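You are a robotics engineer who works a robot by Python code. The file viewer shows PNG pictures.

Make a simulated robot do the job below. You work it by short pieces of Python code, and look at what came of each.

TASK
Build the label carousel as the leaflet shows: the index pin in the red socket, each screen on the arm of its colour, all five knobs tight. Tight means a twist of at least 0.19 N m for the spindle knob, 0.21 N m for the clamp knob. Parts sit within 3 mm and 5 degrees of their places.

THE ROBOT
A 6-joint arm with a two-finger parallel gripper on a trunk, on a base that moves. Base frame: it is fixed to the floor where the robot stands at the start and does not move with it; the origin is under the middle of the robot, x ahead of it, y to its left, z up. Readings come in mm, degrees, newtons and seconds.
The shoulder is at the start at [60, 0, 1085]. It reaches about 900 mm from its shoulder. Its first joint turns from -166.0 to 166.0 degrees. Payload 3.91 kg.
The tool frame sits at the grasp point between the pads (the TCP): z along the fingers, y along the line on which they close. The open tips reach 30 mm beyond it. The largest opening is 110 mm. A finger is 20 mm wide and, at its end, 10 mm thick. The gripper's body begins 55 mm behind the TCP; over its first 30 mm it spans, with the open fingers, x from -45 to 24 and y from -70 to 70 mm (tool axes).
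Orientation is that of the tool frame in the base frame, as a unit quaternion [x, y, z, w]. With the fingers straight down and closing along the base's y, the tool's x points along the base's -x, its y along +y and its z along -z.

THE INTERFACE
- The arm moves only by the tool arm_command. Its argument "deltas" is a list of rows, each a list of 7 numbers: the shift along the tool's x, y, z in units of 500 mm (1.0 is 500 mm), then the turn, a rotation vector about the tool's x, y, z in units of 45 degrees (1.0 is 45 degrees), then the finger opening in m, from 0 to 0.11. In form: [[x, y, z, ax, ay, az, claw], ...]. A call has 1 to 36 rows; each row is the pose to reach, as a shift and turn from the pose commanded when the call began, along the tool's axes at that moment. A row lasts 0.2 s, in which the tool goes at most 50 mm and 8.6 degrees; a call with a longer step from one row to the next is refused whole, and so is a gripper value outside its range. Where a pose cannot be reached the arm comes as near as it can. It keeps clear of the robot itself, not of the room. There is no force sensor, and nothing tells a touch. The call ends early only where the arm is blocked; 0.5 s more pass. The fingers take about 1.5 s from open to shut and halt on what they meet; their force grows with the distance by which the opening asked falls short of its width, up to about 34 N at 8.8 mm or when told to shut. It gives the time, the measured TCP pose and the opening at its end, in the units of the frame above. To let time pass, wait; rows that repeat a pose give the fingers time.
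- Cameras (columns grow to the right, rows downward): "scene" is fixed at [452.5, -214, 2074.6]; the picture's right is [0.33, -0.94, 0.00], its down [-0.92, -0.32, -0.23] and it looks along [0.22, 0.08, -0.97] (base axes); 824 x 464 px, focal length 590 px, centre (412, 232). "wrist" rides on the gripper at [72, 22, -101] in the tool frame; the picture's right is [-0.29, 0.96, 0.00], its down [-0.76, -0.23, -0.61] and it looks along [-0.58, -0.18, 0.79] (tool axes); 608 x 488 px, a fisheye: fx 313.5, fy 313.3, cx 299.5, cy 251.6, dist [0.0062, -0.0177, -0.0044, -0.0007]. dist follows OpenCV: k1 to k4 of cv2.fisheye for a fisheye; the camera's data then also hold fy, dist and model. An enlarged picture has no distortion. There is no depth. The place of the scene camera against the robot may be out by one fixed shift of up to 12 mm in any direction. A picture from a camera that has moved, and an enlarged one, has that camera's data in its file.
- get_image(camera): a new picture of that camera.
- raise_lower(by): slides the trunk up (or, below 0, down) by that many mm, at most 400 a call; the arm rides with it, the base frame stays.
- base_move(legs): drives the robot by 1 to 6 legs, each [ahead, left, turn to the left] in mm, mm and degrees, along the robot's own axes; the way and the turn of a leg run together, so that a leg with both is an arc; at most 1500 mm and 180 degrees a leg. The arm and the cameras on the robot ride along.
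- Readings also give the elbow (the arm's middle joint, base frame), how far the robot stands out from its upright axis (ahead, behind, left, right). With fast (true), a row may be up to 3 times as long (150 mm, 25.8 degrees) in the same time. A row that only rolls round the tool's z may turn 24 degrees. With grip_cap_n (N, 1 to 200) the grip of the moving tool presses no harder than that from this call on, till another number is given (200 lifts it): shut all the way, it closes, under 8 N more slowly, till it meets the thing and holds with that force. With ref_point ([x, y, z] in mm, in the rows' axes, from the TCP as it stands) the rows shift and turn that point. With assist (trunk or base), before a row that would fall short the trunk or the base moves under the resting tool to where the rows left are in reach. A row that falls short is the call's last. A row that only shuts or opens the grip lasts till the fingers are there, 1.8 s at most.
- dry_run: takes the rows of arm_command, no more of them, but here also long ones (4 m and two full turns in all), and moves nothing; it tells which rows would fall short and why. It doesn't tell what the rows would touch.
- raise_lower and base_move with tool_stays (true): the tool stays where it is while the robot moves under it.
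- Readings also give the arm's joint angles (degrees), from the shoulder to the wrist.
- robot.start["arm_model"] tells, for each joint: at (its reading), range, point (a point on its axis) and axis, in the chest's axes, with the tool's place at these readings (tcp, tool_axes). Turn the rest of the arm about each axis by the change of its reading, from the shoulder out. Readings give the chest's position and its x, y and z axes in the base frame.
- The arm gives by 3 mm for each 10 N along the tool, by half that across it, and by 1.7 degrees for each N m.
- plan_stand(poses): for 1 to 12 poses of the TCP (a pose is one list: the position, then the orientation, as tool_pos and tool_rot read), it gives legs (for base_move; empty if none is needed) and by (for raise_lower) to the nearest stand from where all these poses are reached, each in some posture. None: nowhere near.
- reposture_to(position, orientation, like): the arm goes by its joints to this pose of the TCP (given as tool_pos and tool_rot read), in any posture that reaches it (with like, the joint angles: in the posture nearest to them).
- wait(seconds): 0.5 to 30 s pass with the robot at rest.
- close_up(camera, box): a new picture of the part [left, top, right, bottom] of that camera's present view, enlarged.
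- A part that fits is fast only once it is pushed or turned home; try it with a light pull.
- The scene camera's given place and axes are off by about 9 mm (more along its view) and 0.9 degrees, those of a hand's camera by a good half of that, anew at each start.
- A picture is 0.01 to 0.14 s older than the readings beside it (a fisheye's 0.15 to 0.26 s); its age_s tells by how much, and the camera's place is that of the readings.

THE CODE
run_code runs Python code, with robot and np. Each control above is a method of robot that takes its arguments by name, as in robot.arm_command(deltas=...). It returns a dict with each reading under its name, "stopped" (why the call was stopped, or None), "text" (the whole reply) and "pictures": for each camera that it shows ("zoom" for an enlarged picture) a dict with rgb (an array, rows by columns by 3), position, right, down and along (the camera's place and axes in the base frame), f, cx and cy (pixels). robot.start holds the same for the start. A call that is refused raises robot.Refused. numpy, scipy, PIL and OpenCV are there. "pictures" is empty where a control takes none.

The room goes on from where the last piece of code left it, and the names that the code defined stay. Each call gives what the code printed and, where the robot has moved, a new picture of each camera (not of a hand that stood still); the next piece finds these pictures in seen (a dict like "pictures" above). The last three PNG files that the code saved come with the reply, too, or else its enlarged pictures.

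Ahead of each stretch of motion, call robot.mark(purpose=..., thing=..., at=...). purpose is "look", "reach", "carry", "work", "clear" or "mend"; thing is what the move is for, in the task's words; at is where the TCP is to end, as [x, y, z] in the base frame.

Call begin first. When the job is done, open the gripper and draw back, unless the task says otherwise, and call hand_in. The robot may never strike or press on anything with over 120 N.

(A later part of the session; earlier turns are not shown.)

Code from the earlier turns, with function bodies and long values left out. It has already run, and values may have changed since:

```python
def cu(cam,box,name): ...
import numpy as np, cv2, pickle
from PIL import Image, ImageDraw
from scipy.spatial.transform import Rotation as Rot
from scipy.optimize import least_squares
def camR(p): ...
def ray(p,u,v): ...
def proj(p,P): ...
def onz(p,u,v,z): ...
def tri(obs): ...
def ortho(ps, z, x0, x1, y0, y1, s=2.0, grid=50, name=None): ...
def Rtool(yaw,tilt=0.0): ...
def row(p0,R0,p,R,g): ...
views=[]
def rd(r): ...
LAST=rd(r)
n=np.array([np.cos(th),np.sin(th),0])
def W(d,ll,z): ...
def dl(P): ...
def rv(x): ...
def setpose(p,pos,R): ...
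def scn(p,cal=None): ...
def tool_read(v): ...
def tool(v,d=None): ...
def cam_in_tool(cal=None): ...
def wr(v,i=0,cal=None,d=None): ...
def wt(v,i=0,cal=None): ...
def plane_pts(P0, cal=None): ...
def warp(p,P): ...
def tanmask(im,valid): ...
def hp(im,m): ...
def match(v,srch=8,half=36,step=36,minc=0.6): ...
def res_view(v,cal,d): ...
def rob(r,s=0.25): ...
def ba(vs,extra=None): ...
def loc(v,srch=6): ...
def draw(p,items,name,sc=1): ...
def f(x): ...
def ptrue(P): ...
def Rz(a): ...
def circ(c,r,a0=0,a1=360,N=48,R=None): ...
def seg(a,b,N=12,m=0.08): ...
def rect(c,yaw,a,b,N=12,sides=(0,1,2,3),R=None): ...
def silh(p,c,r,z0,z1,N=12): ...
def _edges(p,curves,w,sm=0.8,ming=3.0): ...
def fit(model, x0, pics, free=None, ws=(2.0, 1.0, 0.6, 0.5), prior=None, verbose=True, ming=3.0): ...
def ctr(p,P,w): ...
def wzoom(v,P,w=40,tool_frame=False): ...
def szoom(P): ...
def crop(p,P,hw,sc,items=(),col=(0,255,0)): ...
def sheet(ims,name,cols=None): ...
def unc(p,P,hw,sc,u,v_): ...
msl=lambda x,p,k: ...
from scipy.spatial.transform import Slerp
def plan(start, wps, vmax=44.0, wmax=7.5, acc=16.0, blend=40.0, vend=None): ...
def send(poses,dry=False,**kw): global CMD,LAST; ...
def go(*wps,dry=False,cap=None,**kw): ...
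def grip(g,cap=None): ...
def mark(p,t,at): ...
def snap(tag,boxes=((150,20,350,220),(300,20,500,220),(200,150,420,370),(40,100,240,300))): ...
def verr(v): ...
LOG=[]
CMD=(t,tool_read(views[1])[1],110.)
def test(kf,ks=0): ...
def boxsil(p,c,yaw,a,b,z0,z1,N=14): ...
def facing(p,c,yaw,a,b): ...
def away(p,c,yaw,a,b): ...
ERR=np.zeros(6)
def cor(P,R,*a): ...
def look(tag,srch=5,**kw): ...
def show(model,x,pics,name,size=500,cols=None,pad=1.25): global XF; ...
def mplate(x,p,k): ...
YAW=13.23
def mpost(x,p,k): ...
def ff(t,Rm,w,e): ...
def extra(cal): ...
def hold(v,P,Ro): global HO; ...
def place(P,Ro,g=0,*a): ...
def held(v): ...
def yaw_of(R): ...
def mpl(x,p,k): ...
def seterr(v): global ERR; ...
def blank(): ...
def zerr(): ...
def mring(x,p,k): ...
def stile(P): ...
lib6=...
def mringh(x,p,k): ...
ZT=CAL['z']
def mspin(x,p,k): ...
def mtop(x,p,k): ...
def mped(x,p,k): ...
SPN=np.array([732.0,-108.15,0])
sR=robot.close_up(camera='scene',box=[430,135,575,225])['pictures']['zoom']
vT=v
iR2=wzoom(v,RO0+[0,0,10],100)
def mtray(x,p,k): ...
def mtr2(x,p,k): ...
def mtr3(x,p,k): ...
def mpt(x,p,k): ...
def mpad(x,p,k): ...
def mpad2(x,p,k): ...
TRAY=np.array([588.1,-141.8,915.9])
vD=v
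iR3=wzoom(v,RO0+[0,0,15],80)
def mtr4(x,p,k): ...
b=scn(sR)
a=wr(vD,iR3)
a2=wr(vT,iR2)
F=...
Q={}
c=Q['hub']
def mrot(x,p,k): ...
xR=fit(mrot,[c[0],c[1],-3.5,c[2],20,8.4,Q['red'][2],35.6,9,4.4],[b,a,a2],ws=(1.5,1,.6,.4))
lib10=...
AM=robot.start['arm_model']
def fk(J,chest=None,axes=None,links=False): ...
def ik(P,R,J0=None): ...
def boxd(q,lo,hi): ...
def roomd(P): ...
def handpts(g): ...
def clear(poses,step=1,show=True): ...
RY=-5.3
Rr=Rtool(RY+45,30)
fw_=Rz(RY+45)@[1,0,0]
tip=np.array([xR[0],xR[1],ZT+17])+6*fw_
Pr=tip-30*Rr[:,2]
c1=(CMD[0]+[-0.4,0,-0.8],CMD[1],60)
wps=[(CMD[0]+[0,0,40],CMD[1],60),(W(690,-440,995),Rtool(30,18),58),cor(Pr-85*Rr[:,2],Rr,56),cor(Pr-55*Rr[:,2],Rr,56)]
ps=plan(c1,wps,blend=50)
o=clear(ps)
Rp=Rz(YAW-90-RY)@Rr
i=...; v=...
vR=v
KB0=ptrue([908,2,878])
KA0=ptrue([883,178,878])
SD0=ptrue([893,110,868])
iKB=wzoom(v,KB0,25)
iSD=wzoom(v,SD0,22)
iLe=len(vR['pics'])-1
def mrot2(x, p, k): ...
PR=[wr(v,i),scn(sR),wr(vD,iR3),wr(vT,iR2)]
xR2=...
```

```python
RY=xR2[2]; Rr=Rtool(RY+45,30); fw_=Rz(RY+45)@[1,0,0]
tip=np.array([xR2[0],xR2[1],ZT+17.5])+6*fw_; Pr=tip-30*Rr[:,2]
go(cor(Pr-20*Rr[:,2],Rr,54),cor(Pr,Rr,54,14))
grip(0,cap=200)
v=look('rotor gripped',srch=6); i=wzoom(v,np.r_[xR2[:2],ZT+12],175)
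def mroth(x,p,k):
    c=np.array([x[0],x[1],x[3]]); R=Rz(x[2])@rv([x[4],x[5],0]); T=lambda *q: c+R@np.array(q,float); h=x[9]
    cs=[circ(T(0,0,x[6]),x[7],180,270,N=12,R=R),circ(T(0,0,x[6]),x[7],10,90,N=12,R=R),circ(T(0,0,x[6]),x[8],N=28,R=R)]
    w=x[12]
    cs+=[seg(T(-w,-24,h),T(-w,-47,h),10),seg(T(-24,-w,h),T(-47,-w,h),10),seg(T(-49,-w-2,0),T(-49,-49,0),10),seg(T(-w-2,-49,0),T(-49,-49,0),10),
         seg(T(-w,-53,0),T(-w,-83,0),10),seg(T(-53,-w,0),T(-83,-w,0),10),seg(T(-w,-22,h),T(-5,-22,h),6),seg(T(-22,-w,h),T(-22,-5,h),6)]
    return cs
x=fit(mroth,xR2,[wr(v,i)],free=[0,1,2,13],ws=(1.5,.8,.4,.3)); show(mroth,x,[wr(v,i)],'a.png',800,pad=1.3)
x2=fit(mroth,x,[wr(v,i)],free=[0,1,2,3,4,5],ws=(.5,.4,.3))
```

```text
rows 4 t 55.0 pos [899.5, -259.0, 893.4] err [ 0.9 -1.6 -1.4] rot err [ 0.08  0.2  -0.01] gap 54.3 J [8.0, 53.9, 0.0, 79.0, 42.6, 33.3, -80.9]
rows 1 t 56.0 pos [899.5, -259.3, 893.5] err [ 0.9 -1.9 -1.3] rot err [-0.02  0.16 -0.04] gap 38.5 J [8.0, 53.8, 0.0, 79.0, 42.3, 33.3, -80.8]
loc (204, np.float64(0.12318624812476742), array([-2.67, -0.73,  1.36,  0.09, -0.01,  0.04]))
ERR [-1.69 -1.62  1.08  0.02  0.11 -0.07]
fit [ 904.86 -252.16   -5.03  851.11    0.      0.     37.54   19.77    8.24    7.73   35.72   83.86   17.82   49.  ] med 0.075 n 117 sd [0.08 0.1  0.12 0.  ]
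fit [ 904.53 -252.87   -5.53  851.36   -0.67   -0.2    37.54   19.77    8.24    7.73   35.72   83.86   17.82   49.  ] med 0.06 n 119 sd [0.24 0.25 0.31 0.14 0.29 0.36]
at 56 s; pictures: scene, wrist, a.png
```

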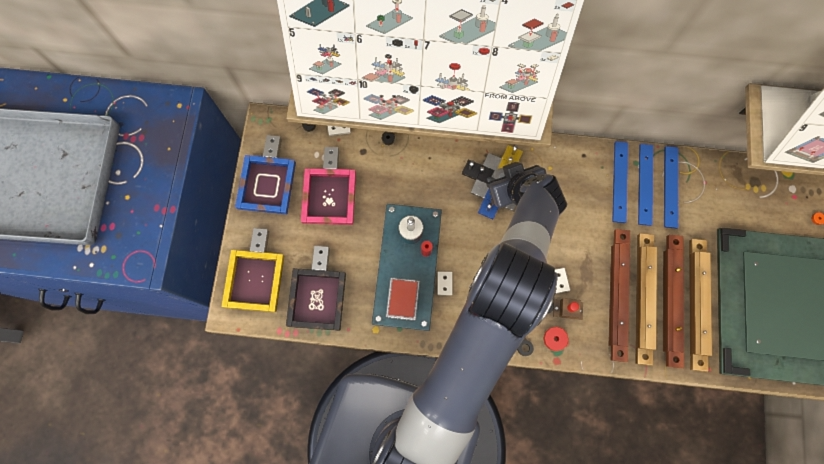

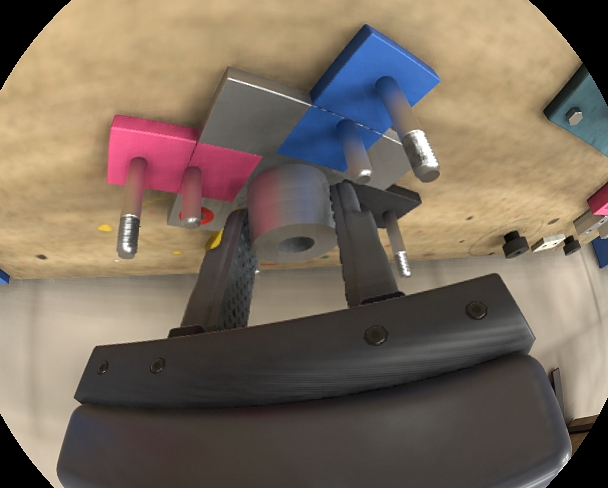

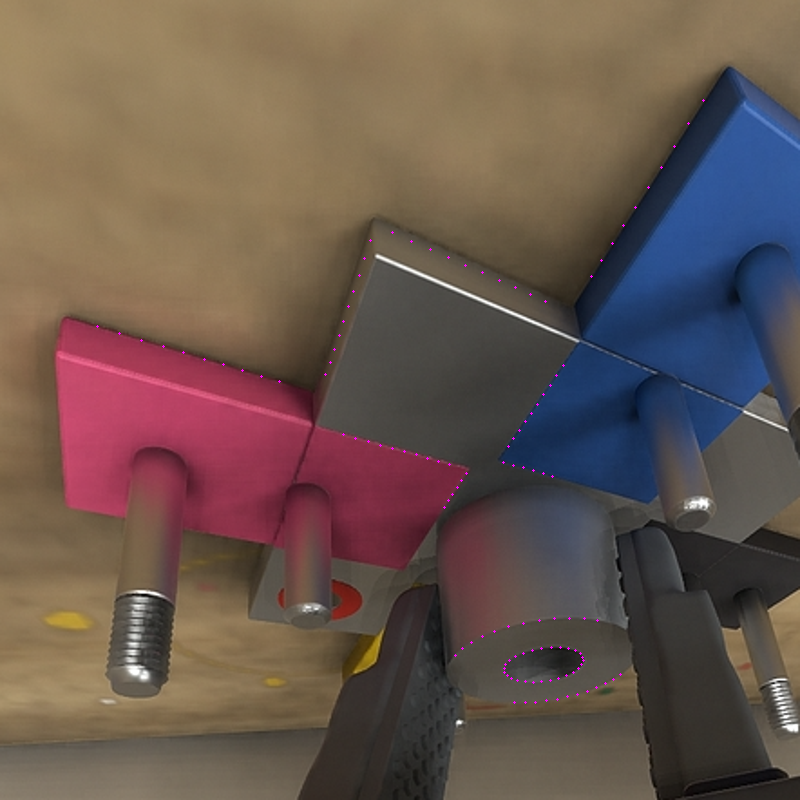

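```python
def mroth(x,p,k):
    c=np.array([x[0],x[1],x[3]]); R=Rz(x[2])@rv([x[4],x[5],0]); T=lambda *q: c+R@np.array(q,float); h=x[9]
    cs=[circ(T(0,0,x[6]),x[7],180,270,N=12,R=R),circ(T(0,0,x[6]),x[7],10,90,N=12,R=R),circ(T(0,0,x[6]),x[8],N=28,R=R)]
    w=x[12]; s=x[13]
    cs+=[seg(T(-w,-24,h),T(-w,-47,h),10),seg(T(-24,-w,h),T(-47,-w,h),10),seg(T(-s,-w-2,h),T(-s,-s,h),10),
         seg(T(-w,-53,0.3),T(-w,-83,0.3),10),seg(T(-53,-w,0.3),T(-83,-w,0.3),10),seg(T(-w,-x[14],h),T(10,-x[14],h),8),seg(T(-x[14],-w,h),T(-x[14],10,h),8),seg(T(-w,-x[11],h-.3),T(w,-x[11],h-.3),10)]
    return cs
x=fit(mroth,np.r_[x[:13],49.5,21.8],[wr(v,i)],free=[0,1,2,11,13,14],ws=(1,.6,.4,.3)); xRh=x.copy(); show(mroth,x,[wr(v,i)],'a.png',600,pad=1.2)
x2=fit(mroth,x,[wr(v,i)],free=[0,1,2,3,4,5],ws=(.5,.4,.3))
hold(v,[x[0],x[1],ZT],Rz(x[2]))
RYF=YAW-90; ERR[:3]=[0.3,-2,0]
w=place(SPN+[0,0,979],Rz(RYF)); R=CMD[1]
mid=Slerp([0,1],Rot.from_matrix([R,w[1]]))
def Rmid(f): return Rz(f*(RYF-x[2]))@R
wps=[(CMD[0]+[0,0,18],R,0),(CMD[0]+[0,0,60]-55*n,Rmid(0.05),0),(W(700,-400,1035),Rmid(.45),0),(w[0]+[0,0,22],w[1],0),(w[0]+[0,0,8],w[1],0),w+(6,)]
ps=plan(CMD,wps,blend=35,vmax=36,wmax=6.5); o=clear(ps)
print([ (dl(q[0]+q[1]@HO[0])).round() for q in ps])
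if o.min(0)[:5].min()>15:
    mark('carry','rotor',w[0]-[0,0,70]); send(ps)
    v=look('rotor over spindle'); P,Ro=held(v); i=wzoom(v,P+[0,0,12],175)
    x=fit(mroth,np.r_[P[0],P[1],yaw_of(Ro),P[2],0,0,xRh[6:]],[wr(v,i)],free=[0,1,2,3,4,5],ws=(1.5,1,.6,.4,.3)); print(P-SPN,yaw_of(Ro),RYF,Rot.from_matrix(Rz(-yaw_of(Ro))@Ro).as_rotvec(degrees=True))
    show(mroth,x,[wr(v,i)],'b.png',700,pad=1.4)
```

```text
fit [ 904.7  -252.27   -5.05  851.11    0.      0.     37.54   19.77    8.24    7.73   35.72   84.56   17.82   49.4    21.83] med 0.046 n 122 sd [0.08 0.07 0.06 0.09 0.08 0.1 ]
fit [ 904.53 -252.25   -4.95  851.22    0.11    0.11   37.54   19.77    8.24    7.73   35.72   84.56   17.82   49.4    21.83] med 0.027 n 125 sd [0.2  0.05 0.12 0.09 0.11 0.2 ]
held at [13.51  0.13 43.96]
clear hand/neck/wrist/forearm/elbow/ikerr [ 48.  37.  25.  33. 265.  -0.] Jmin [-34.  18.   0.  79. -39.  23. -80.] Jmax [  9.  53.   0. 108.  42.  49.  92.] max step [1. 1. 0. 1. 3. 1. 5.]
[array([ 828., -445.,  857.]), array([ 828., -445.,  865.]), array([ 823., -445.,  871.]), array([ 817., -445.,  876.]), array([ 811., -445.,  881.]), array([ 805., -446.,  886.]), array([ 799., -446.,  891.]), array([ 793., -446.,  896.]), array([ 786., -446.,  900.]), array([ 780., -445.,  905.]), array([ 774., -444.,  911.]), array([ 769., -442.,  916.]), array([ 766., -440.,  920.]), array([ 763., -438.,  924.]), array([ 760., -436.,  928.]), array([ 757., -434.,  932.]), array([ 754., -431.,  936.]), array([ 750., -429.,  940.]), array([ 747., -427.,  944.]), array([ 744., -425.,  948.]), array([ 741., -422.,  952.]), array([ 738., -420.,  956.]), array([ 735., -418.,  960.]), array([ 732., -416.,  964.]), array([ 728., -413.,  968.]), array([ 725., -411.,  972.]), array([ 722., -409.,  976.]), array([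 719., -407.,  980.]), array([ 716., -404.,  983.]), array([ 713., -402.,  987.]), array([ 711., -398.,  989.]), array([ 710., -394.,  990.]), array([ 709., -390.,  991.]), array([ 708., -385.,  991.]), array([ 707., -380.,  992.]), array([ 707., -375.,  992.]), array([ 706., -370.,  993.]), array([ 705., -365.,  993.]), array([ 705., -360.,  993.]), array([ 704., -356.,  994.]), array([ 703., -351.,  994.]), array([ 703., -346.,  995.]), array([ 702., -341.,  995.]), array([ 701., -336.,  995.]), array([ 700., -331.,  996.]), array([ 700., -326.,  996.]), array([ 699., -322.,  997.]), array([ 698., -317.,  997.]), array([ 697., -312.,  997.]), array([ 697., -307.,  998.]), array([ 696., -302.,  998.]), array([ 695., -297.,  999.]), array([ 694., -292.,  999.]), array([ 694., -287.,  999.]), array([ 693., -282., 1000.]), array([ 692., -278., 1000.]), array([ 691., -273., 1000.]), array([ 690., -268.,  998.]), array([ 690., -266.,  992.]), array([ 690., -266.,  985.]), array([ 690., -266.,  979.])]
rows 61 t 69.8 pos [724.2, -102.3, 1024.3] err [ 1.4 -1.4  0.5] rot err [-0.19 -0.05 -0.09] gap 38.5 J [-33.4, 25.0, 0.0, 102.1, -39.1, 46.5, 91.5]
loc (194, np.float64(0.15085716417959816), array([-1.88, -0.18, -0.65, -0.02,  0.02,  0.08]))
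ERR [-0.05 -2.12 -0.69 -0.36 -0.08 -0.03]
fit [ 731.7  -108.22  -76.76  978.52    0.33   -0.34   37.54   19.77    8.24    7.73   35.72   84.56   17.82   49.4    21.83] med 0.03 n 126 sd [0.07 0.2  0.14 0.09 0.11 0.23]
[ -0.21  -0.32 978.37] -76.77039973423449 -76.77 [ 0.12 -0.29  0.  ]
at 70 s; pictures: scene, wrist, a.png, b.png
```

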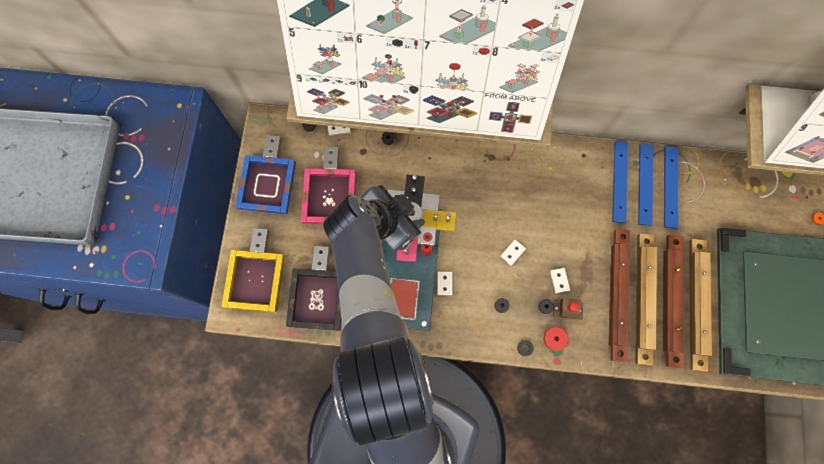

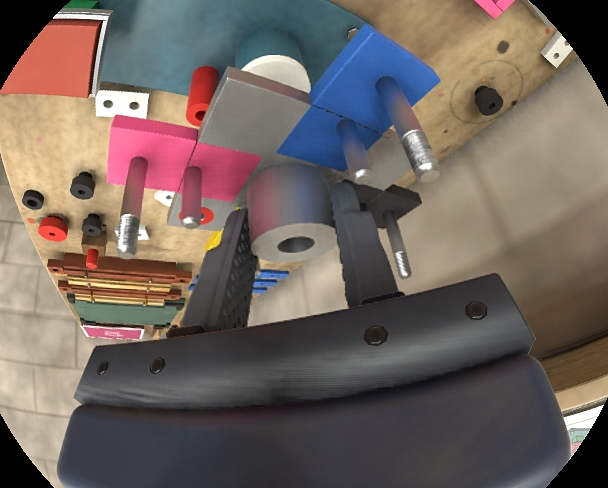

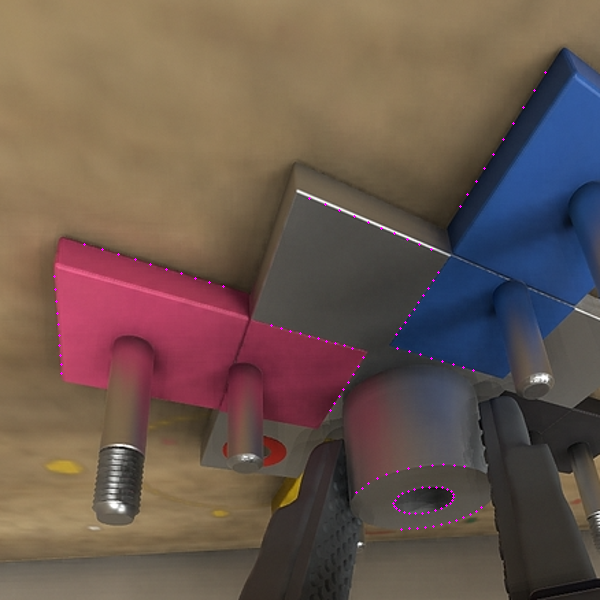

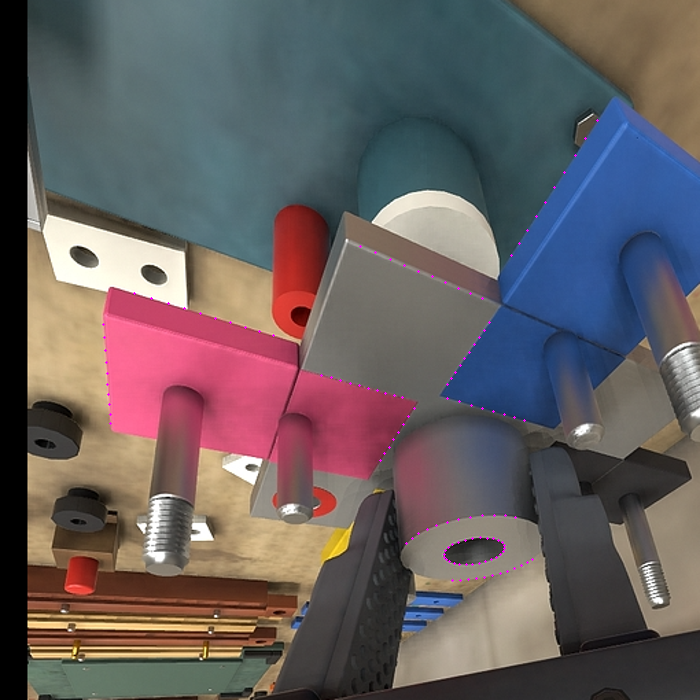

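```python
lib6=lib6.replace("v=V.copy()","v=V.astype(float)"); open('lib6.py','w').write(lib6); exec(lib6)
def mwash(x,p,k):
    a=np.degrees(np.arctan2(*(p['position']-x[:3])[1::-1]))
    return [circ([x[0],x[1],x[2]],23.75,a-70,a+20,20),circ([x[0],x[1],x[2]-7.8],23.75,a-70,a+20,20)]
y=fit(mwash,[*SPN[:2],909],[wr(v,i)],free=[0,1],ws=(1,.6,.4))
SPN=np.array([731.8,-108.15,0])
go(place(SPN+[0,0,960],Rz(RYF),0,9),place(SPN+[0,0,950],Rz(RYF),0,4),blend=2)
v=look('rotor entering'); P,Ro=held(v); i=wzoom(v,P+[0,0,12],175)
x=fit(mroth,np.r_[P[0],P[1],yaw_of(Ro),P[2],0,0,xRh[6:]],[wr(v,i)],free=[0,1,2,3,4,5],ws=(1.5,1,.6,.4,.3)); print(P-SPN,yaw_of(Ro))
if x[3]<952 and abs(x[4:6]).max()<1:
    go(place(SPN+[0,0,908.8],Rz(RYF),0,12))
    v=look('rotor down'); P,Ro=held(v); i=wzoom(v,P+[0,0,12],175)
    x=fit(mroth,np.r_[P[0],P[1],yaw_of(Ro),P[2],0,0,xRh[6:]],[wr(v,i)],free=[0,1,2,3,4,5],ws=(1.5,1,.6,.4,.3)); print(P-SPN,yaw_of(Ro))
show(mroth,x,[wr(v,i)],'a.png',700,pad=1.4)
```

```text
fit [ 731.19 -107.84  909.  ] med 0.05 n 36 sd [0.1  0.06]
rows 5 t 71.1 pos [723.2, -102.6, 995.0] err [ 0.2 -1.9 -0.5] rot err [-0.19 -0.05 -0.09] gap 38.5 J [-33.4, 28.2, 0.0, 103.6, -42.2, 42.9, 95.9]
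loc (223, np.float64(0.1421096274260094), array([-1.05, -0.44,  1.89, -0.16,  0.05,  0.03]))
ERR [-0.37 -2.48  2.41 -0.32 -0.08 -0.08]
fit [ 731.51 -108.39  -76.79  953.29    0.3    -0.22   37.54   19.77    8.24    7.73   35.72   84.56   17.82   49.4    21.83] med 0.026 n 128 sd [0.07 0.19 0.13 0.08 0.1  0.22]
[ -0.18  -0.53 953.15] -76.82006128744823
at 71 s; pictures: scene, wrist, a.png
```

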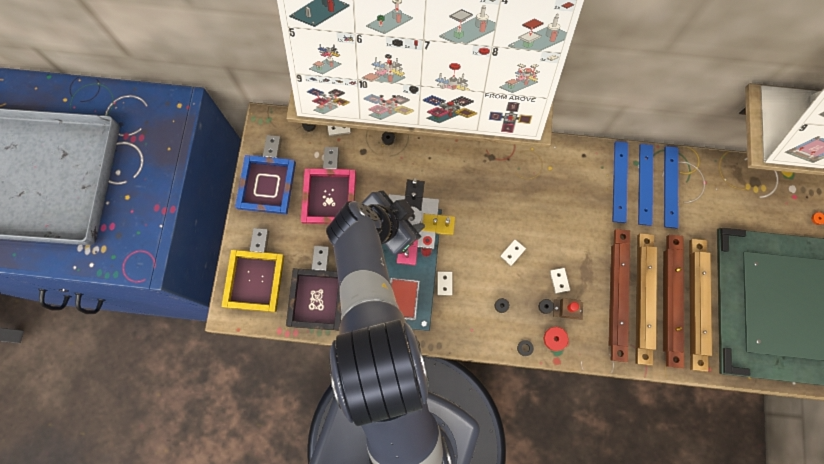

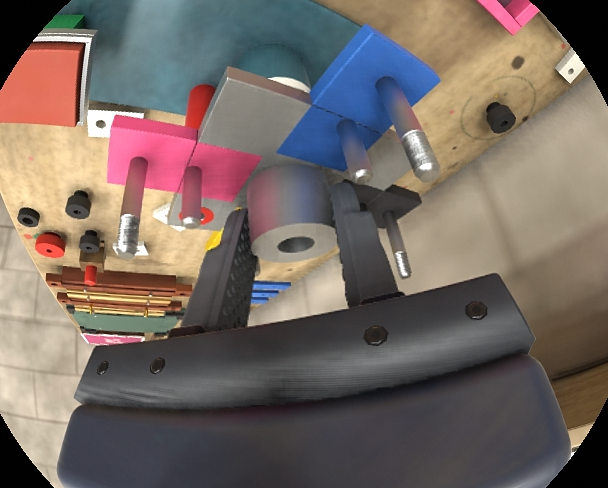

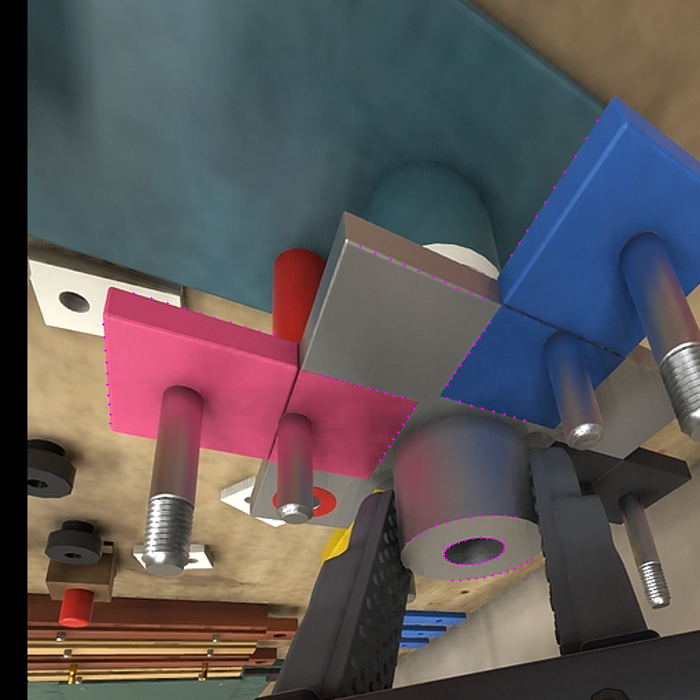

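```python
for c,r_ in LOG[-2:]: print(fk(r_['joint angles'],np.array([262.,-257.2,1084.8]),r_['chest axes'])[0]-c[0], r_['chest position'])
z0=x[3]
go((CMD[0]+[0.1,0.3,-5],CMD[1],0,4))
v=look('rotor entering 2'); P,Ro=held(v); print(P-SPN,yaw_of(Ro))
if P[2]<z0-3.3:
    ERR[2]=min(ERR[2],1.5)
    go(place(SPN+[0,0,908.8],Rz(RYF),0,12))
    v=look('rotor down'); P,Ro=held(v)
i=wzoom(v,P+[0,0,12],175)
x=fit(mroth,np.r_[P[0],P[1],yaw_of(Ro),P[2],0,0,xRh[6:]],[wr(v,i)],free=[0,1,2,3,4,5],ws=(1.5,1,.6,.4,.3)); print(P-SPN,yaw_of(Ro))
show(mroth,x,[wr(v,i)],'a.png',700,pad=1.4)
```

```text
[ 0.01 -2.18 -0.35] [263.7, -256.8, 1083.9]
[-0.49 -2.5   0.59] [263.8, -256.7, 1083.9]
rows 2 t 72.0 pos [723.8, -102.4, 990.2] err [ 0.7 -2.  -0.3] rot err [-0.27  0.09 -0.13] gap 38.5 J [-33.5, 28.9, 0.0, 103.8, -42.9, 42.3, 96.8]
loc (227, np.float64(0.149005605678326), array([-1.07, -1.16, -0.37, -0.06, -0.07,  0.11]))
ERR [-0.23 -3.36  0.39 -0.37 -0.1  -0.  ]
[  0.08  -1.14 946.13] -76.74347868908892
rows 4 t 73.1 pos [724.4, -101.4, 953.1] err [ 1.2 -1.9 -0.1] rot err [-0.22 -0.04  0.01] gap 38.5 J [-33.6, 34.0, 0.0, 104.8, -48.1, 38.1, 103.7]
loc (194, np.float64(0.12413712462332427), array([-1.11, -1.53,  2.5 , -0.  , -0.02, -0.01]))
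ERR [-0.06 -3.29  2.82 -0.36 -0.13 -0.12]
fit [ 732.02 -108.03  -76.85  911.44    0.33   -0.28   37.54   19.77    8.24    7.73   35.72   84.56   17.82   49.4    21.83] med 0.031 n 124 sd [0.06 0.2  0.15 0.1  0.11 0.26]
[  0.35  -0.15 911.3 ] -76.8584404972035
at 73 s; pictures: scene, wrist, a.png
```

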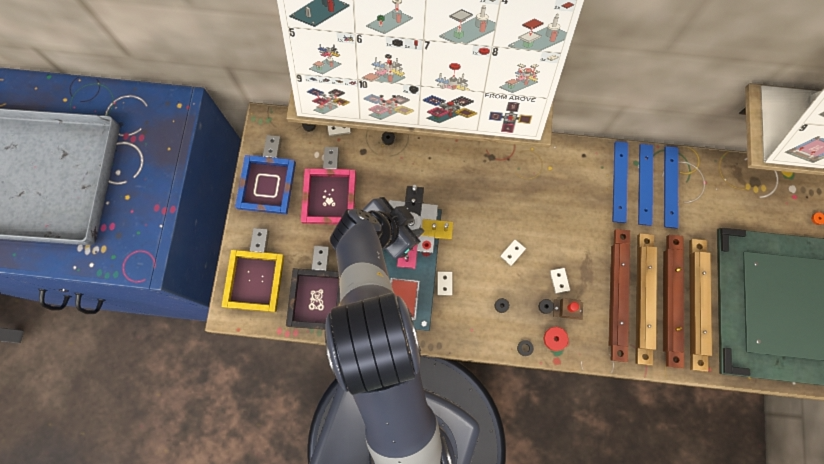

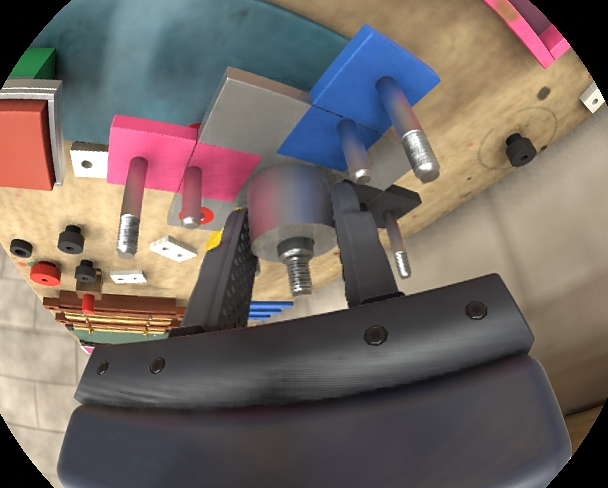

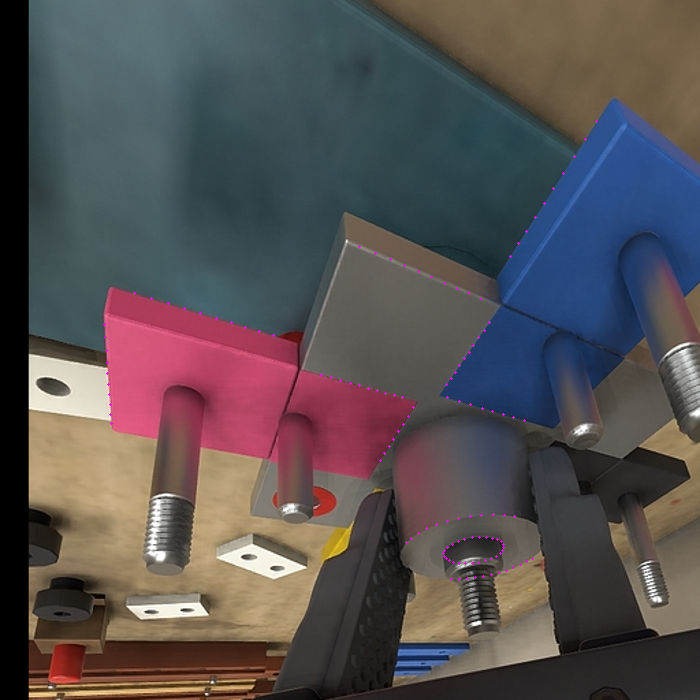

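```python
go((CMD[0]+[0,0,-2.8],CMD[1],0,3))
v=look('rotor down 2'); P,Ro=held(v); i=wzoom(v,P+[0,0,12],175)
x=fit(mroth,np.r_[P[0],P[1],yaw_of(Ro),P[2],0,0,xRh[6:]],[wr(v,i)],free=[0,1,2,3,4,5],ws=(1.5,1,.6,.4,.3)); print(P-SPN,yaw_of(Ro))
BW0=ptrue([577,-412,866]); PI0=ptrue([680,-476,860])+[0,0,50]
vw2=[q for q in views if q['tag']=='above white washer'][0]
PB=[stile(BW0),wr(vw2,4),wr(views[1],1)]
xB=fit(mring,[*BW0[:2],ZT+7,16,8.5],PB,ws=(3,2,1,.6,.4)); show(mring,xB,PB,'a.png',350,pad=1.5)
iPi=wzoom(v,PI0,30); Image.fromarray(v['pics'][iPi]['rgb']).save('b.png'); vRd=v
sPi=szoom(PI0); Image.fromarray(sPi['rgb']).save('c.png')
```

```text
rows 1 t 73.5 pos [724.4, -101.4, 953.0] err [ 1.2 -1.9  2.6] rot err [-0.25 -0.15  0.02] gap 38.5 J [-33.6, 34.1, 0.0, 104.8, -48.2, 38.0, 103.8]
loc (251, np.float64(0.1602636844351082), array([-1.04, -1.54, -0.03, -0.05,  0.07,  0.06]))
ERR [-0.01 -3.32  3.   -0.35 -0.11 -0.04]
fit [ 732.05 -107.99  -76.74  908.78    0.3    -0.18   37.54   19.77    8.24    7.73   35.72   84.56   17.82   49.4    21.83] med 0.027 n 119 sd [0.06 0.2  0.14 0.09 0.11 0.24]
[  0.38  -0.16 908.67] -76.78281099148055
fit [ 583.14 -405.08  860.83   15.87    8.35] med 0.04 n 312 sd [0.03 0.02 0.06 0.02 0.03]
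at 74 s; pictures: scene, wrist, a.png, b.png, c.png
```

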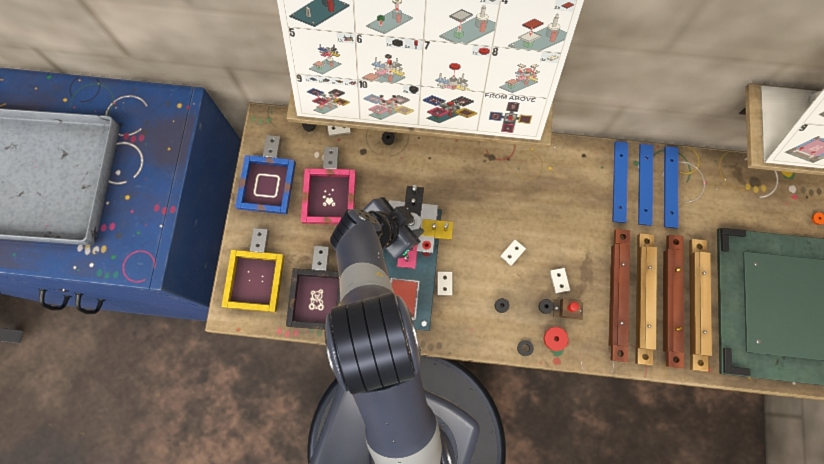

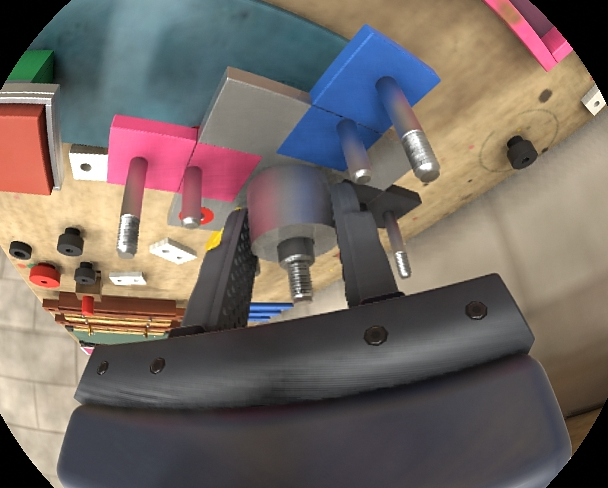

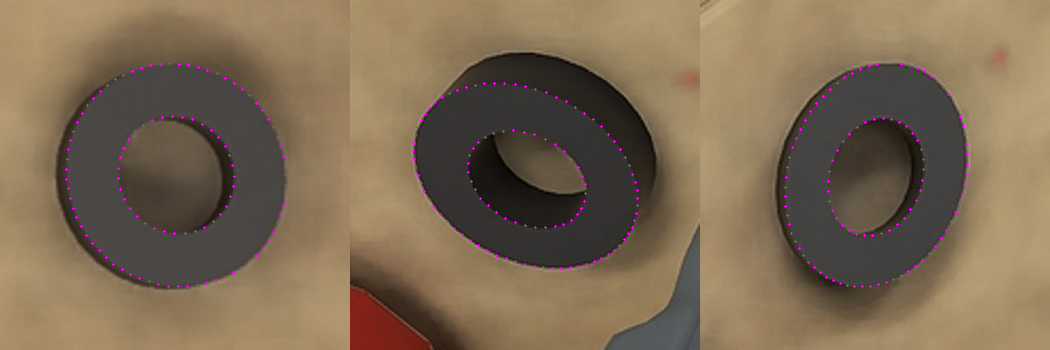

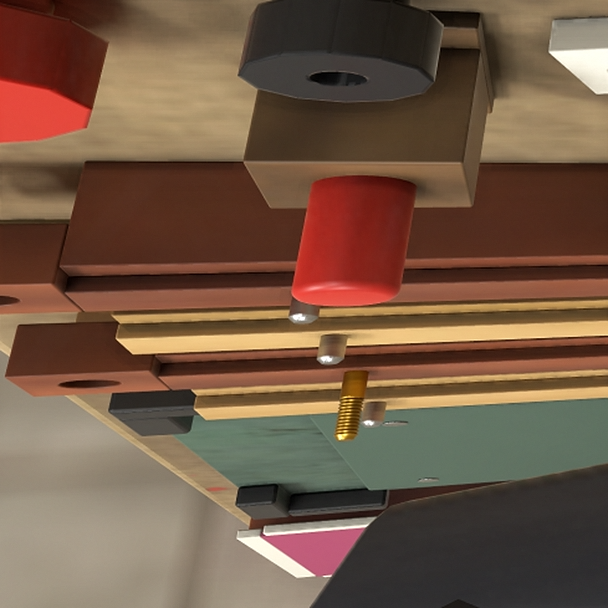

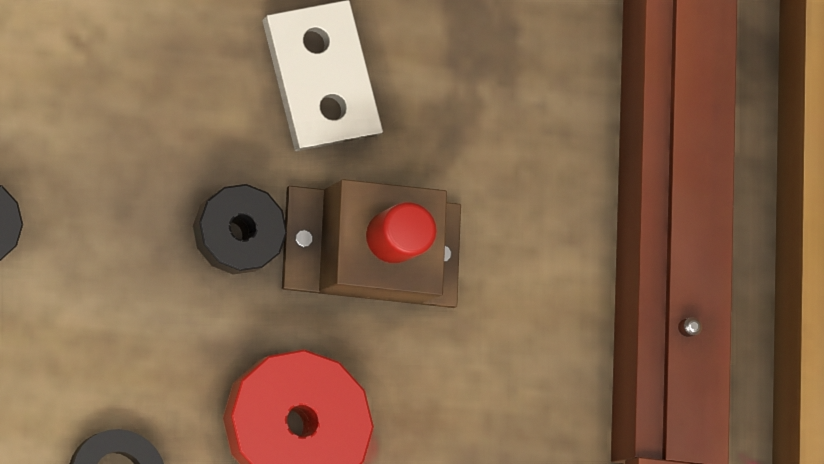

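```python
mark('clear','rotor',CMD[0]-80*CMD[1][:,2]); grip(52)
R=CMD[1]; Rg=Rtool(YAW); Pg=np.array([xB[0],xB[1],ZT+32.5]); ERR[:3]=[-0.5,-0.5,2.5]
mark('reach','black washer',Pg)
wps=[(CMD[0]-75*R[:,2],R,52),(CMD[0]-85*R[:,2]+[-40,-10,5],R,52),(W(510,-470,1000),Rtool(8,4),46),cor(Pg+[0,0,60],Rg,44),cor(Pg+[0,0,30],Rg,44)]
ps=plan(CMD,wps,blend=45); o=clear(ps); print([dl(q[0]+30*q[1][:,2]).round() for q in ps])
send(ps)
v=look('above black washer',srch=6); i=wzoom(v,xB[:3],70)
xB=fit(mring,xB,[wr(v,i)]+PB,ws=(1.5,1,.6,.4)); show(mring,xB,[wr(v,i)],'a.png',400,pad=2)
sR2=robot.close_up(camera='scene',box=[342,183,480,261])['pictures']['zoom']; sR3=robot.close_up(camera='scene',box=[342,200,480,278])['pictures']['zoom']
xR3=fit(mrot2,np.r_[SPN[:2],RYF,908.8,xR2[4:]],[scn(sR2),scn(sR3)],free=[0,1,2],ws=(1,.6,.4)); Image.fromarray(sR2['rgb']).save('b.png')
```

```text
rows 1 t 74.1 pos [723.7, -99.2, 950.4] err [ 0.5  0.3 -0. ] rot err [0.2  0.1  0.01] gap 52.8 J [-33.4, 34.2, 0.0, 104.9, -48.0, 37.4, 103.8]
clear hand/neck/wrist/forearm/elbow/ikerr [ 98. 130. 142. 150. 383.  -0.] Jmin [-41.   7.   0. 105. -47.  32. -43.] Jmax [ 30.  33.   0. 124.   2.  48. 103.] max step [11.  7.  0.  6. 10.  6. 24.]
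[array([ 690., -264.,  935.]), array([ 680., -254.,  958.]), array([ 659., -242.,  990.]), array([ 620., -248., 1001.]), array([ 602., -283.,  996.]), array([ 585., -319.,  991.]), array([ 568., -355.,  986.]), array([ 551., -390.,  981.]), array([ 533., -427.,  976.]), array([ 515., -463.,  970.]), array([ 498., -493.,  945.]), array([ 483., -518.,  916.]), array([ 480., -524.,  892.]), array([ 480., -524.,  881.])]
rows 14 t 78.3 pos [585.2, -405.6, 911.4] err [ 1.6 -1.   0.3] rot err [-0.09 -0.01 -0.29] gap 44.2 J [29.8, 28.9, 0.0, 119.4, 0.3, 31.5, -42.8]
loc (105, np.float64(0.11960625738248609), array([-0.52,  1.12,  0.46, -0.04, -0.1 , -0.02]))
ERR [ 1.15  0.01  0.78 -0.11 -0.2  -0.28]
fit [ 583.14 -405.05  860.86   15.87    8.36] med 0.04 n 418 sd [0.03 0.02 0.06 0.02 0.03]
fit [ 732.26 -107.69  -76.85  908.8     0.      0.     37.54   19.77    8.24    7.73   35.72   83.86   17.82   49.  ] med 0.074 n 339 sd [0.03 0.02 0.04]
at 78 s; pictures: scene, wrist, a.png, b.png
```

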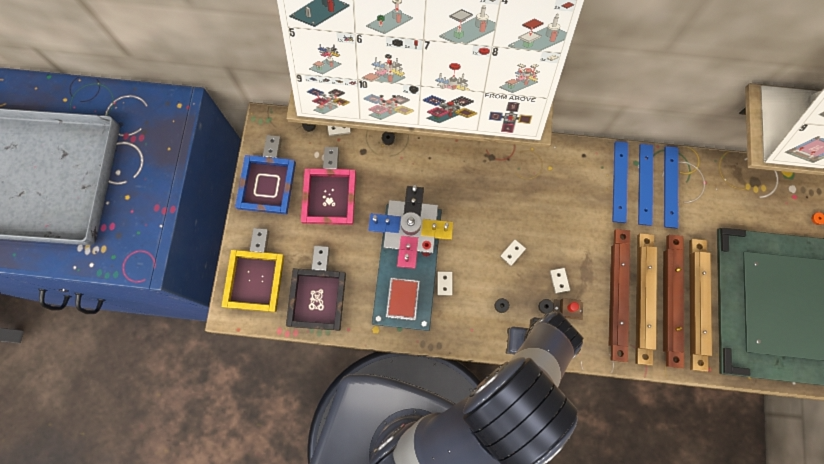

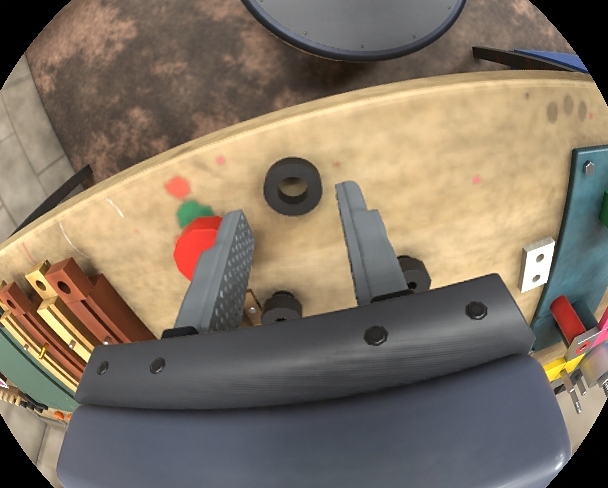

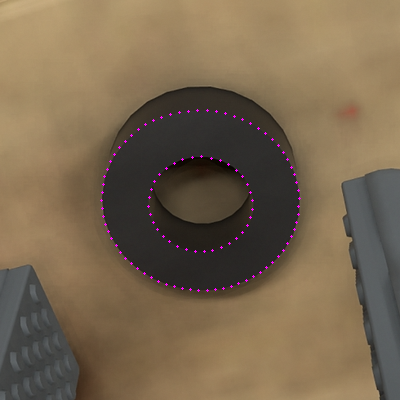

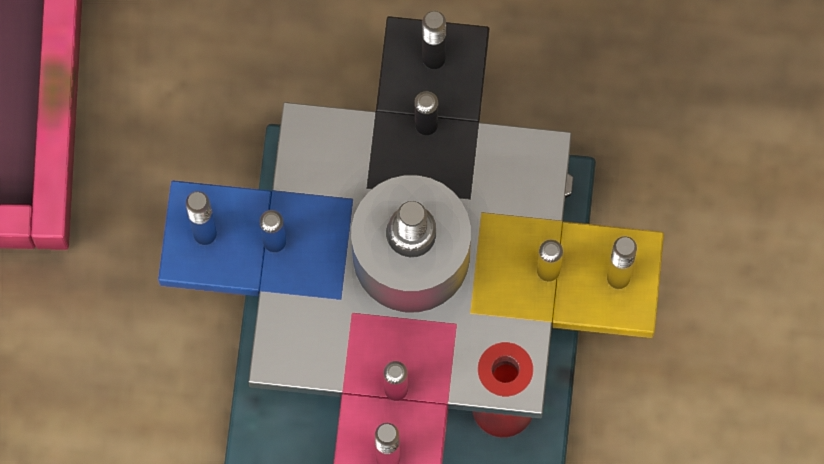

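```python
Pg=np.array([xB[0],xB[1],ZT+32.3]); ERR[2]=1.2
go(cor(Pg+[0,0,10],Rg,42),cor(Pg,Rg,42,10)); grip(0,cap=20)
v=look('black washer gripped'); i=wzoom(v,xB[:3],70)
def mringh(x,p,k): return [circ(x[:3],x[3],YAW-45,YAW+25,20),circ(x[:3],x[3],YAW+140,YAW+230,20),circ(x[:3],x[4],N=36)]
x=fit(mringh,xB,[wr(v,i)],free=[0,1],ws=(2,1,.6,.4),ming=1.5); xBh=x.copy(); hold(v,x[:3],Rz(YAW)); HB=x[2]-ZT; show(mringh,x,[wr(v,i)],'a.png',400,pad=1.8)
SPN=np.array([731.9,-108.05,0]); ERR[:3]=[0.5,-2.4,-0.3]
w=place(SPN+[0,0,960],Rz(YAW))
mark('carry','black washer',w[0]-[0,0,14])
wps=[(CMD[0]+[0,0,80],CMD[1],0),(w[0]+[-40,-70,45],w[1],0),(w[0]+[0,0,34],w[1],0),(w[0]+[0,0,16],w[1],0),w+(8,)]
send(plan(CMD,wps,blend=30))
v=look('black washer over spindle'); P,Ro=held(v); i=wzoom(v,P,70)
x=fit(mringh,[*P,*xBh[3:]],[wr(v,i)],free=[0,1],ws=(1,.6,.4),ming=1.5); print(P-SPN-[0,0,HB],x[:3]-P)
y=fit(mtop,[*SPN[:2],972.3,4.0],[wr(v,i)],free=[0,1],ws=(.8,.4,.3),ming=2)
show(lambda q,p,k:mringh(x,p,k)+mtop(y,p,k),x,[wr(v,i)],'b.png',500,pad=1.6)
```

```text
rows 3 t 79.3 pos [582.5, -406.9, 881.2] err [ 0.5 -1.8 -1. ] rot err [-0.09 -0.01 -0.29] gap 42.3 J [30.1, 34.2, 0.0, 120.1, 0.3, 25.5, -43.2]
rows 1 t 80.4 pos [582.8, -407.0, 881.1] err [ 0.8 -1.9 -1.1] rot err [-0.1   0.1  -0.29] gap 30.9 J [30.0, 34.3, 0.0, 120.0, 0.2, 25.6, -43.0]
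loc (67, np.float64(0.11560296046837948), array([-0.86,  1.5 ,  0.75,  0.04, -0.01,  0.04]))
ERR [ 0.09  0.15  0.31 -0.14 -0.15 -0.31]
fit [ 582.96 -404.72  860.86   15.87    8.36] med 0.046 n 75 sd [0.05 0.08]
held at [-0.81  0.03 21.66]
rows 14 t 83.6 pos [732.0, -106.7, 981.0] err [ 1.5 -0.9 -1. ] rot err [-0.28  0.33 -0.12] gap 30.6 J [-20.0, 33.8, 0.0, 91.1, -0.2, 55.0, 7.4]
loc (486, np.float64(0.12939073069311746), array([-1.01, -1.04,  2.75,  0.05, -0.03,  0.06]))
ERR [ 1.7  -1.88  2.8  -0.22  0.09 -0.01]
fit [ 734.14 -107.49  963.1    15.87    8.36] med 0.143 n 61 sd [0.1  0.12]
[  1.2    0.48 953.35] [1.03 0.09 0.  ]
fit [ 731.91 -108.21  972.3     4.  ] med 0.049 n 39 sd [0.07 0.07]
at 84 s; pictures: scene, wrist, a.png, b.png
```

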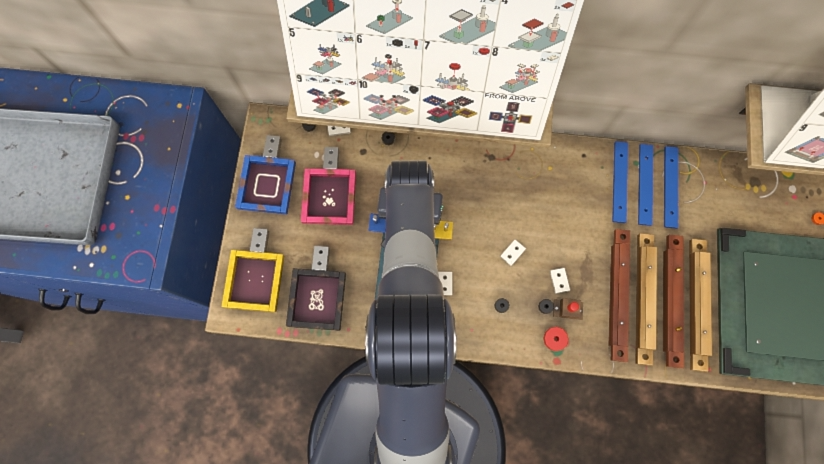

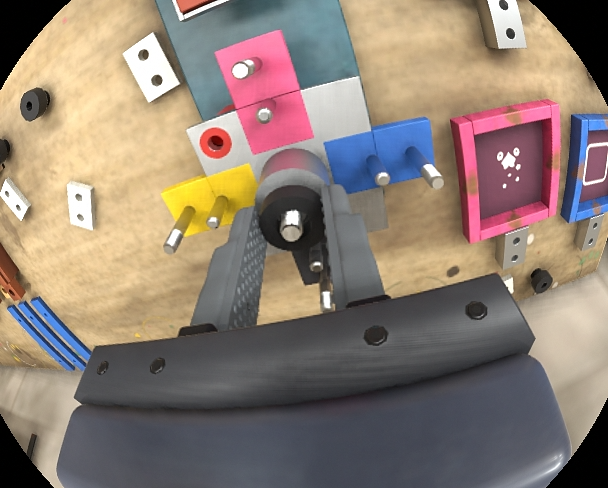

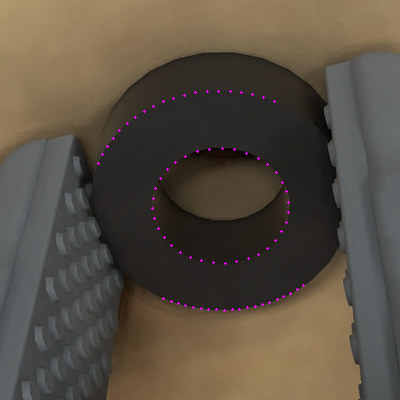

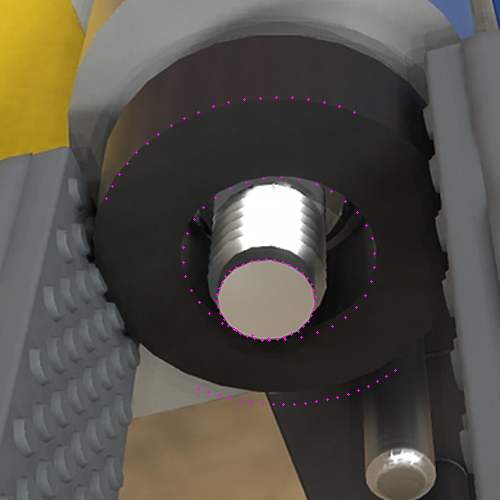

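```python
def mringt(x,p,k):
    R=Rz(YAW)@rv([x[6],x[5],0]); c=x[:3]
    return [circ(c,x[3],-50,25,20,R),circ(c,x[3],140,235,20,R),circ(c,x[4],N=36,R=R),circ(c-9.75*R[:,2],x[3],145,230,20,R)]
y=fit(mringt,[733.5,-107.5,963.5,15.87,8.36,8,0],[wr(v,i)],free=[0,1,2,5],ws=(1.5,1,.6,.4,.3),ming=1)
show(mringt,y,[wr(v,i)],'a.png',600,pad=1.3)
im=np.clip(v['pics'][i]['rgb'].astype(float)*2.5,0,255).astype(np.uint8); Image.fromarray(im).save('b.png')
R=Rz(YAW)@rv([0,y[5],0]); print('bottom centre',y[:3]-9.75*R[:,2]-SPN)
```

```text
fit [ 732.8  -107.4   964.43   15.87    8.36    5.37    0.  ] med 0.033 n 90 sd [0.22 0.06 0.38 0.35]
bottom centre [  0.01   0.45 954.72]
at 84 s; pictures: a.png, b.png
```

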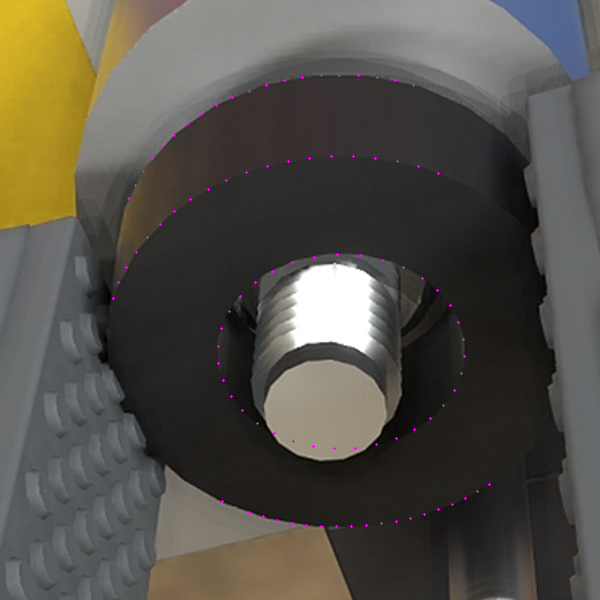

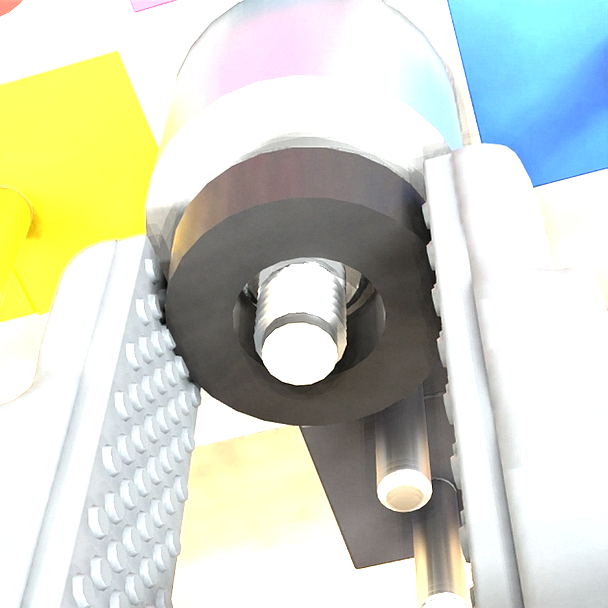

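```python
hold(v,y[:3],R); ERR[2]=-0.2; ERR[0]=1.2; ERR[1]=-2.1
w=place(SPN+[0,0,957+HB],Rz(YAW)); mark('mend','black washer',w[0])
go((CMD[0]+[0,0,5],CMD[1],0),w,blend=4,wmax=3)
v=look('black washer over spindle 2'); P,Ro=held(v); i=wzoom(v,P,70)
y=fit(mringt,[*P,15.87,8.36,0,0],[wr(v,i)],free=[0,1,2,5],ws=(1,.6,.4,.3),ming=1); print(P-SPN-[0,0,HB],y[:3]-P)
yt=fit(mtop,[*SPN[:2],972.3,4.0],[wr(v,i)],free=[0,1],ws=(.8,.4,.3),ming=2)
show(lambda q,p,k:mringt(y,p,k)+mtop(yt,p,k),y,[wr(v,i)],'a.png',500,pad=1.4)
```

```text
held at [-0.56  0.26 20.33]
rows 5 t 85.3 pos [731.0, -105.6, 988.4] err [2.7 1.1 1.3] rot err [ 0.06 -0.04 -0.1 ] gap 30.6 J [-20.3, 30.5, 0.0, 95.6, -1.0, 48.2, 8.2]
loc (492, np.float64(0.1323688790785127), array([-2.11, -1.74, -1.59,  0.06, -0.02,  0.08]))
ERR [ 0.62 -1.63  0.1   0.07 -0.08 -0.08]
fit [ 731.43 -107.52  967.1    15.87    8.36    0.67    0.  ] med 0.034 n 91 sd [0.25 0.06 0.35 0.35]
[ -0.51   0.53 957.32] [ 0.05 -0.    0.03]
fit [ 731.99 -108.24  972.3     4.  ] med 0.046 n 40 sd [0.07 0.07]
at 85 s; pictures: scene, wrist, a.png
```

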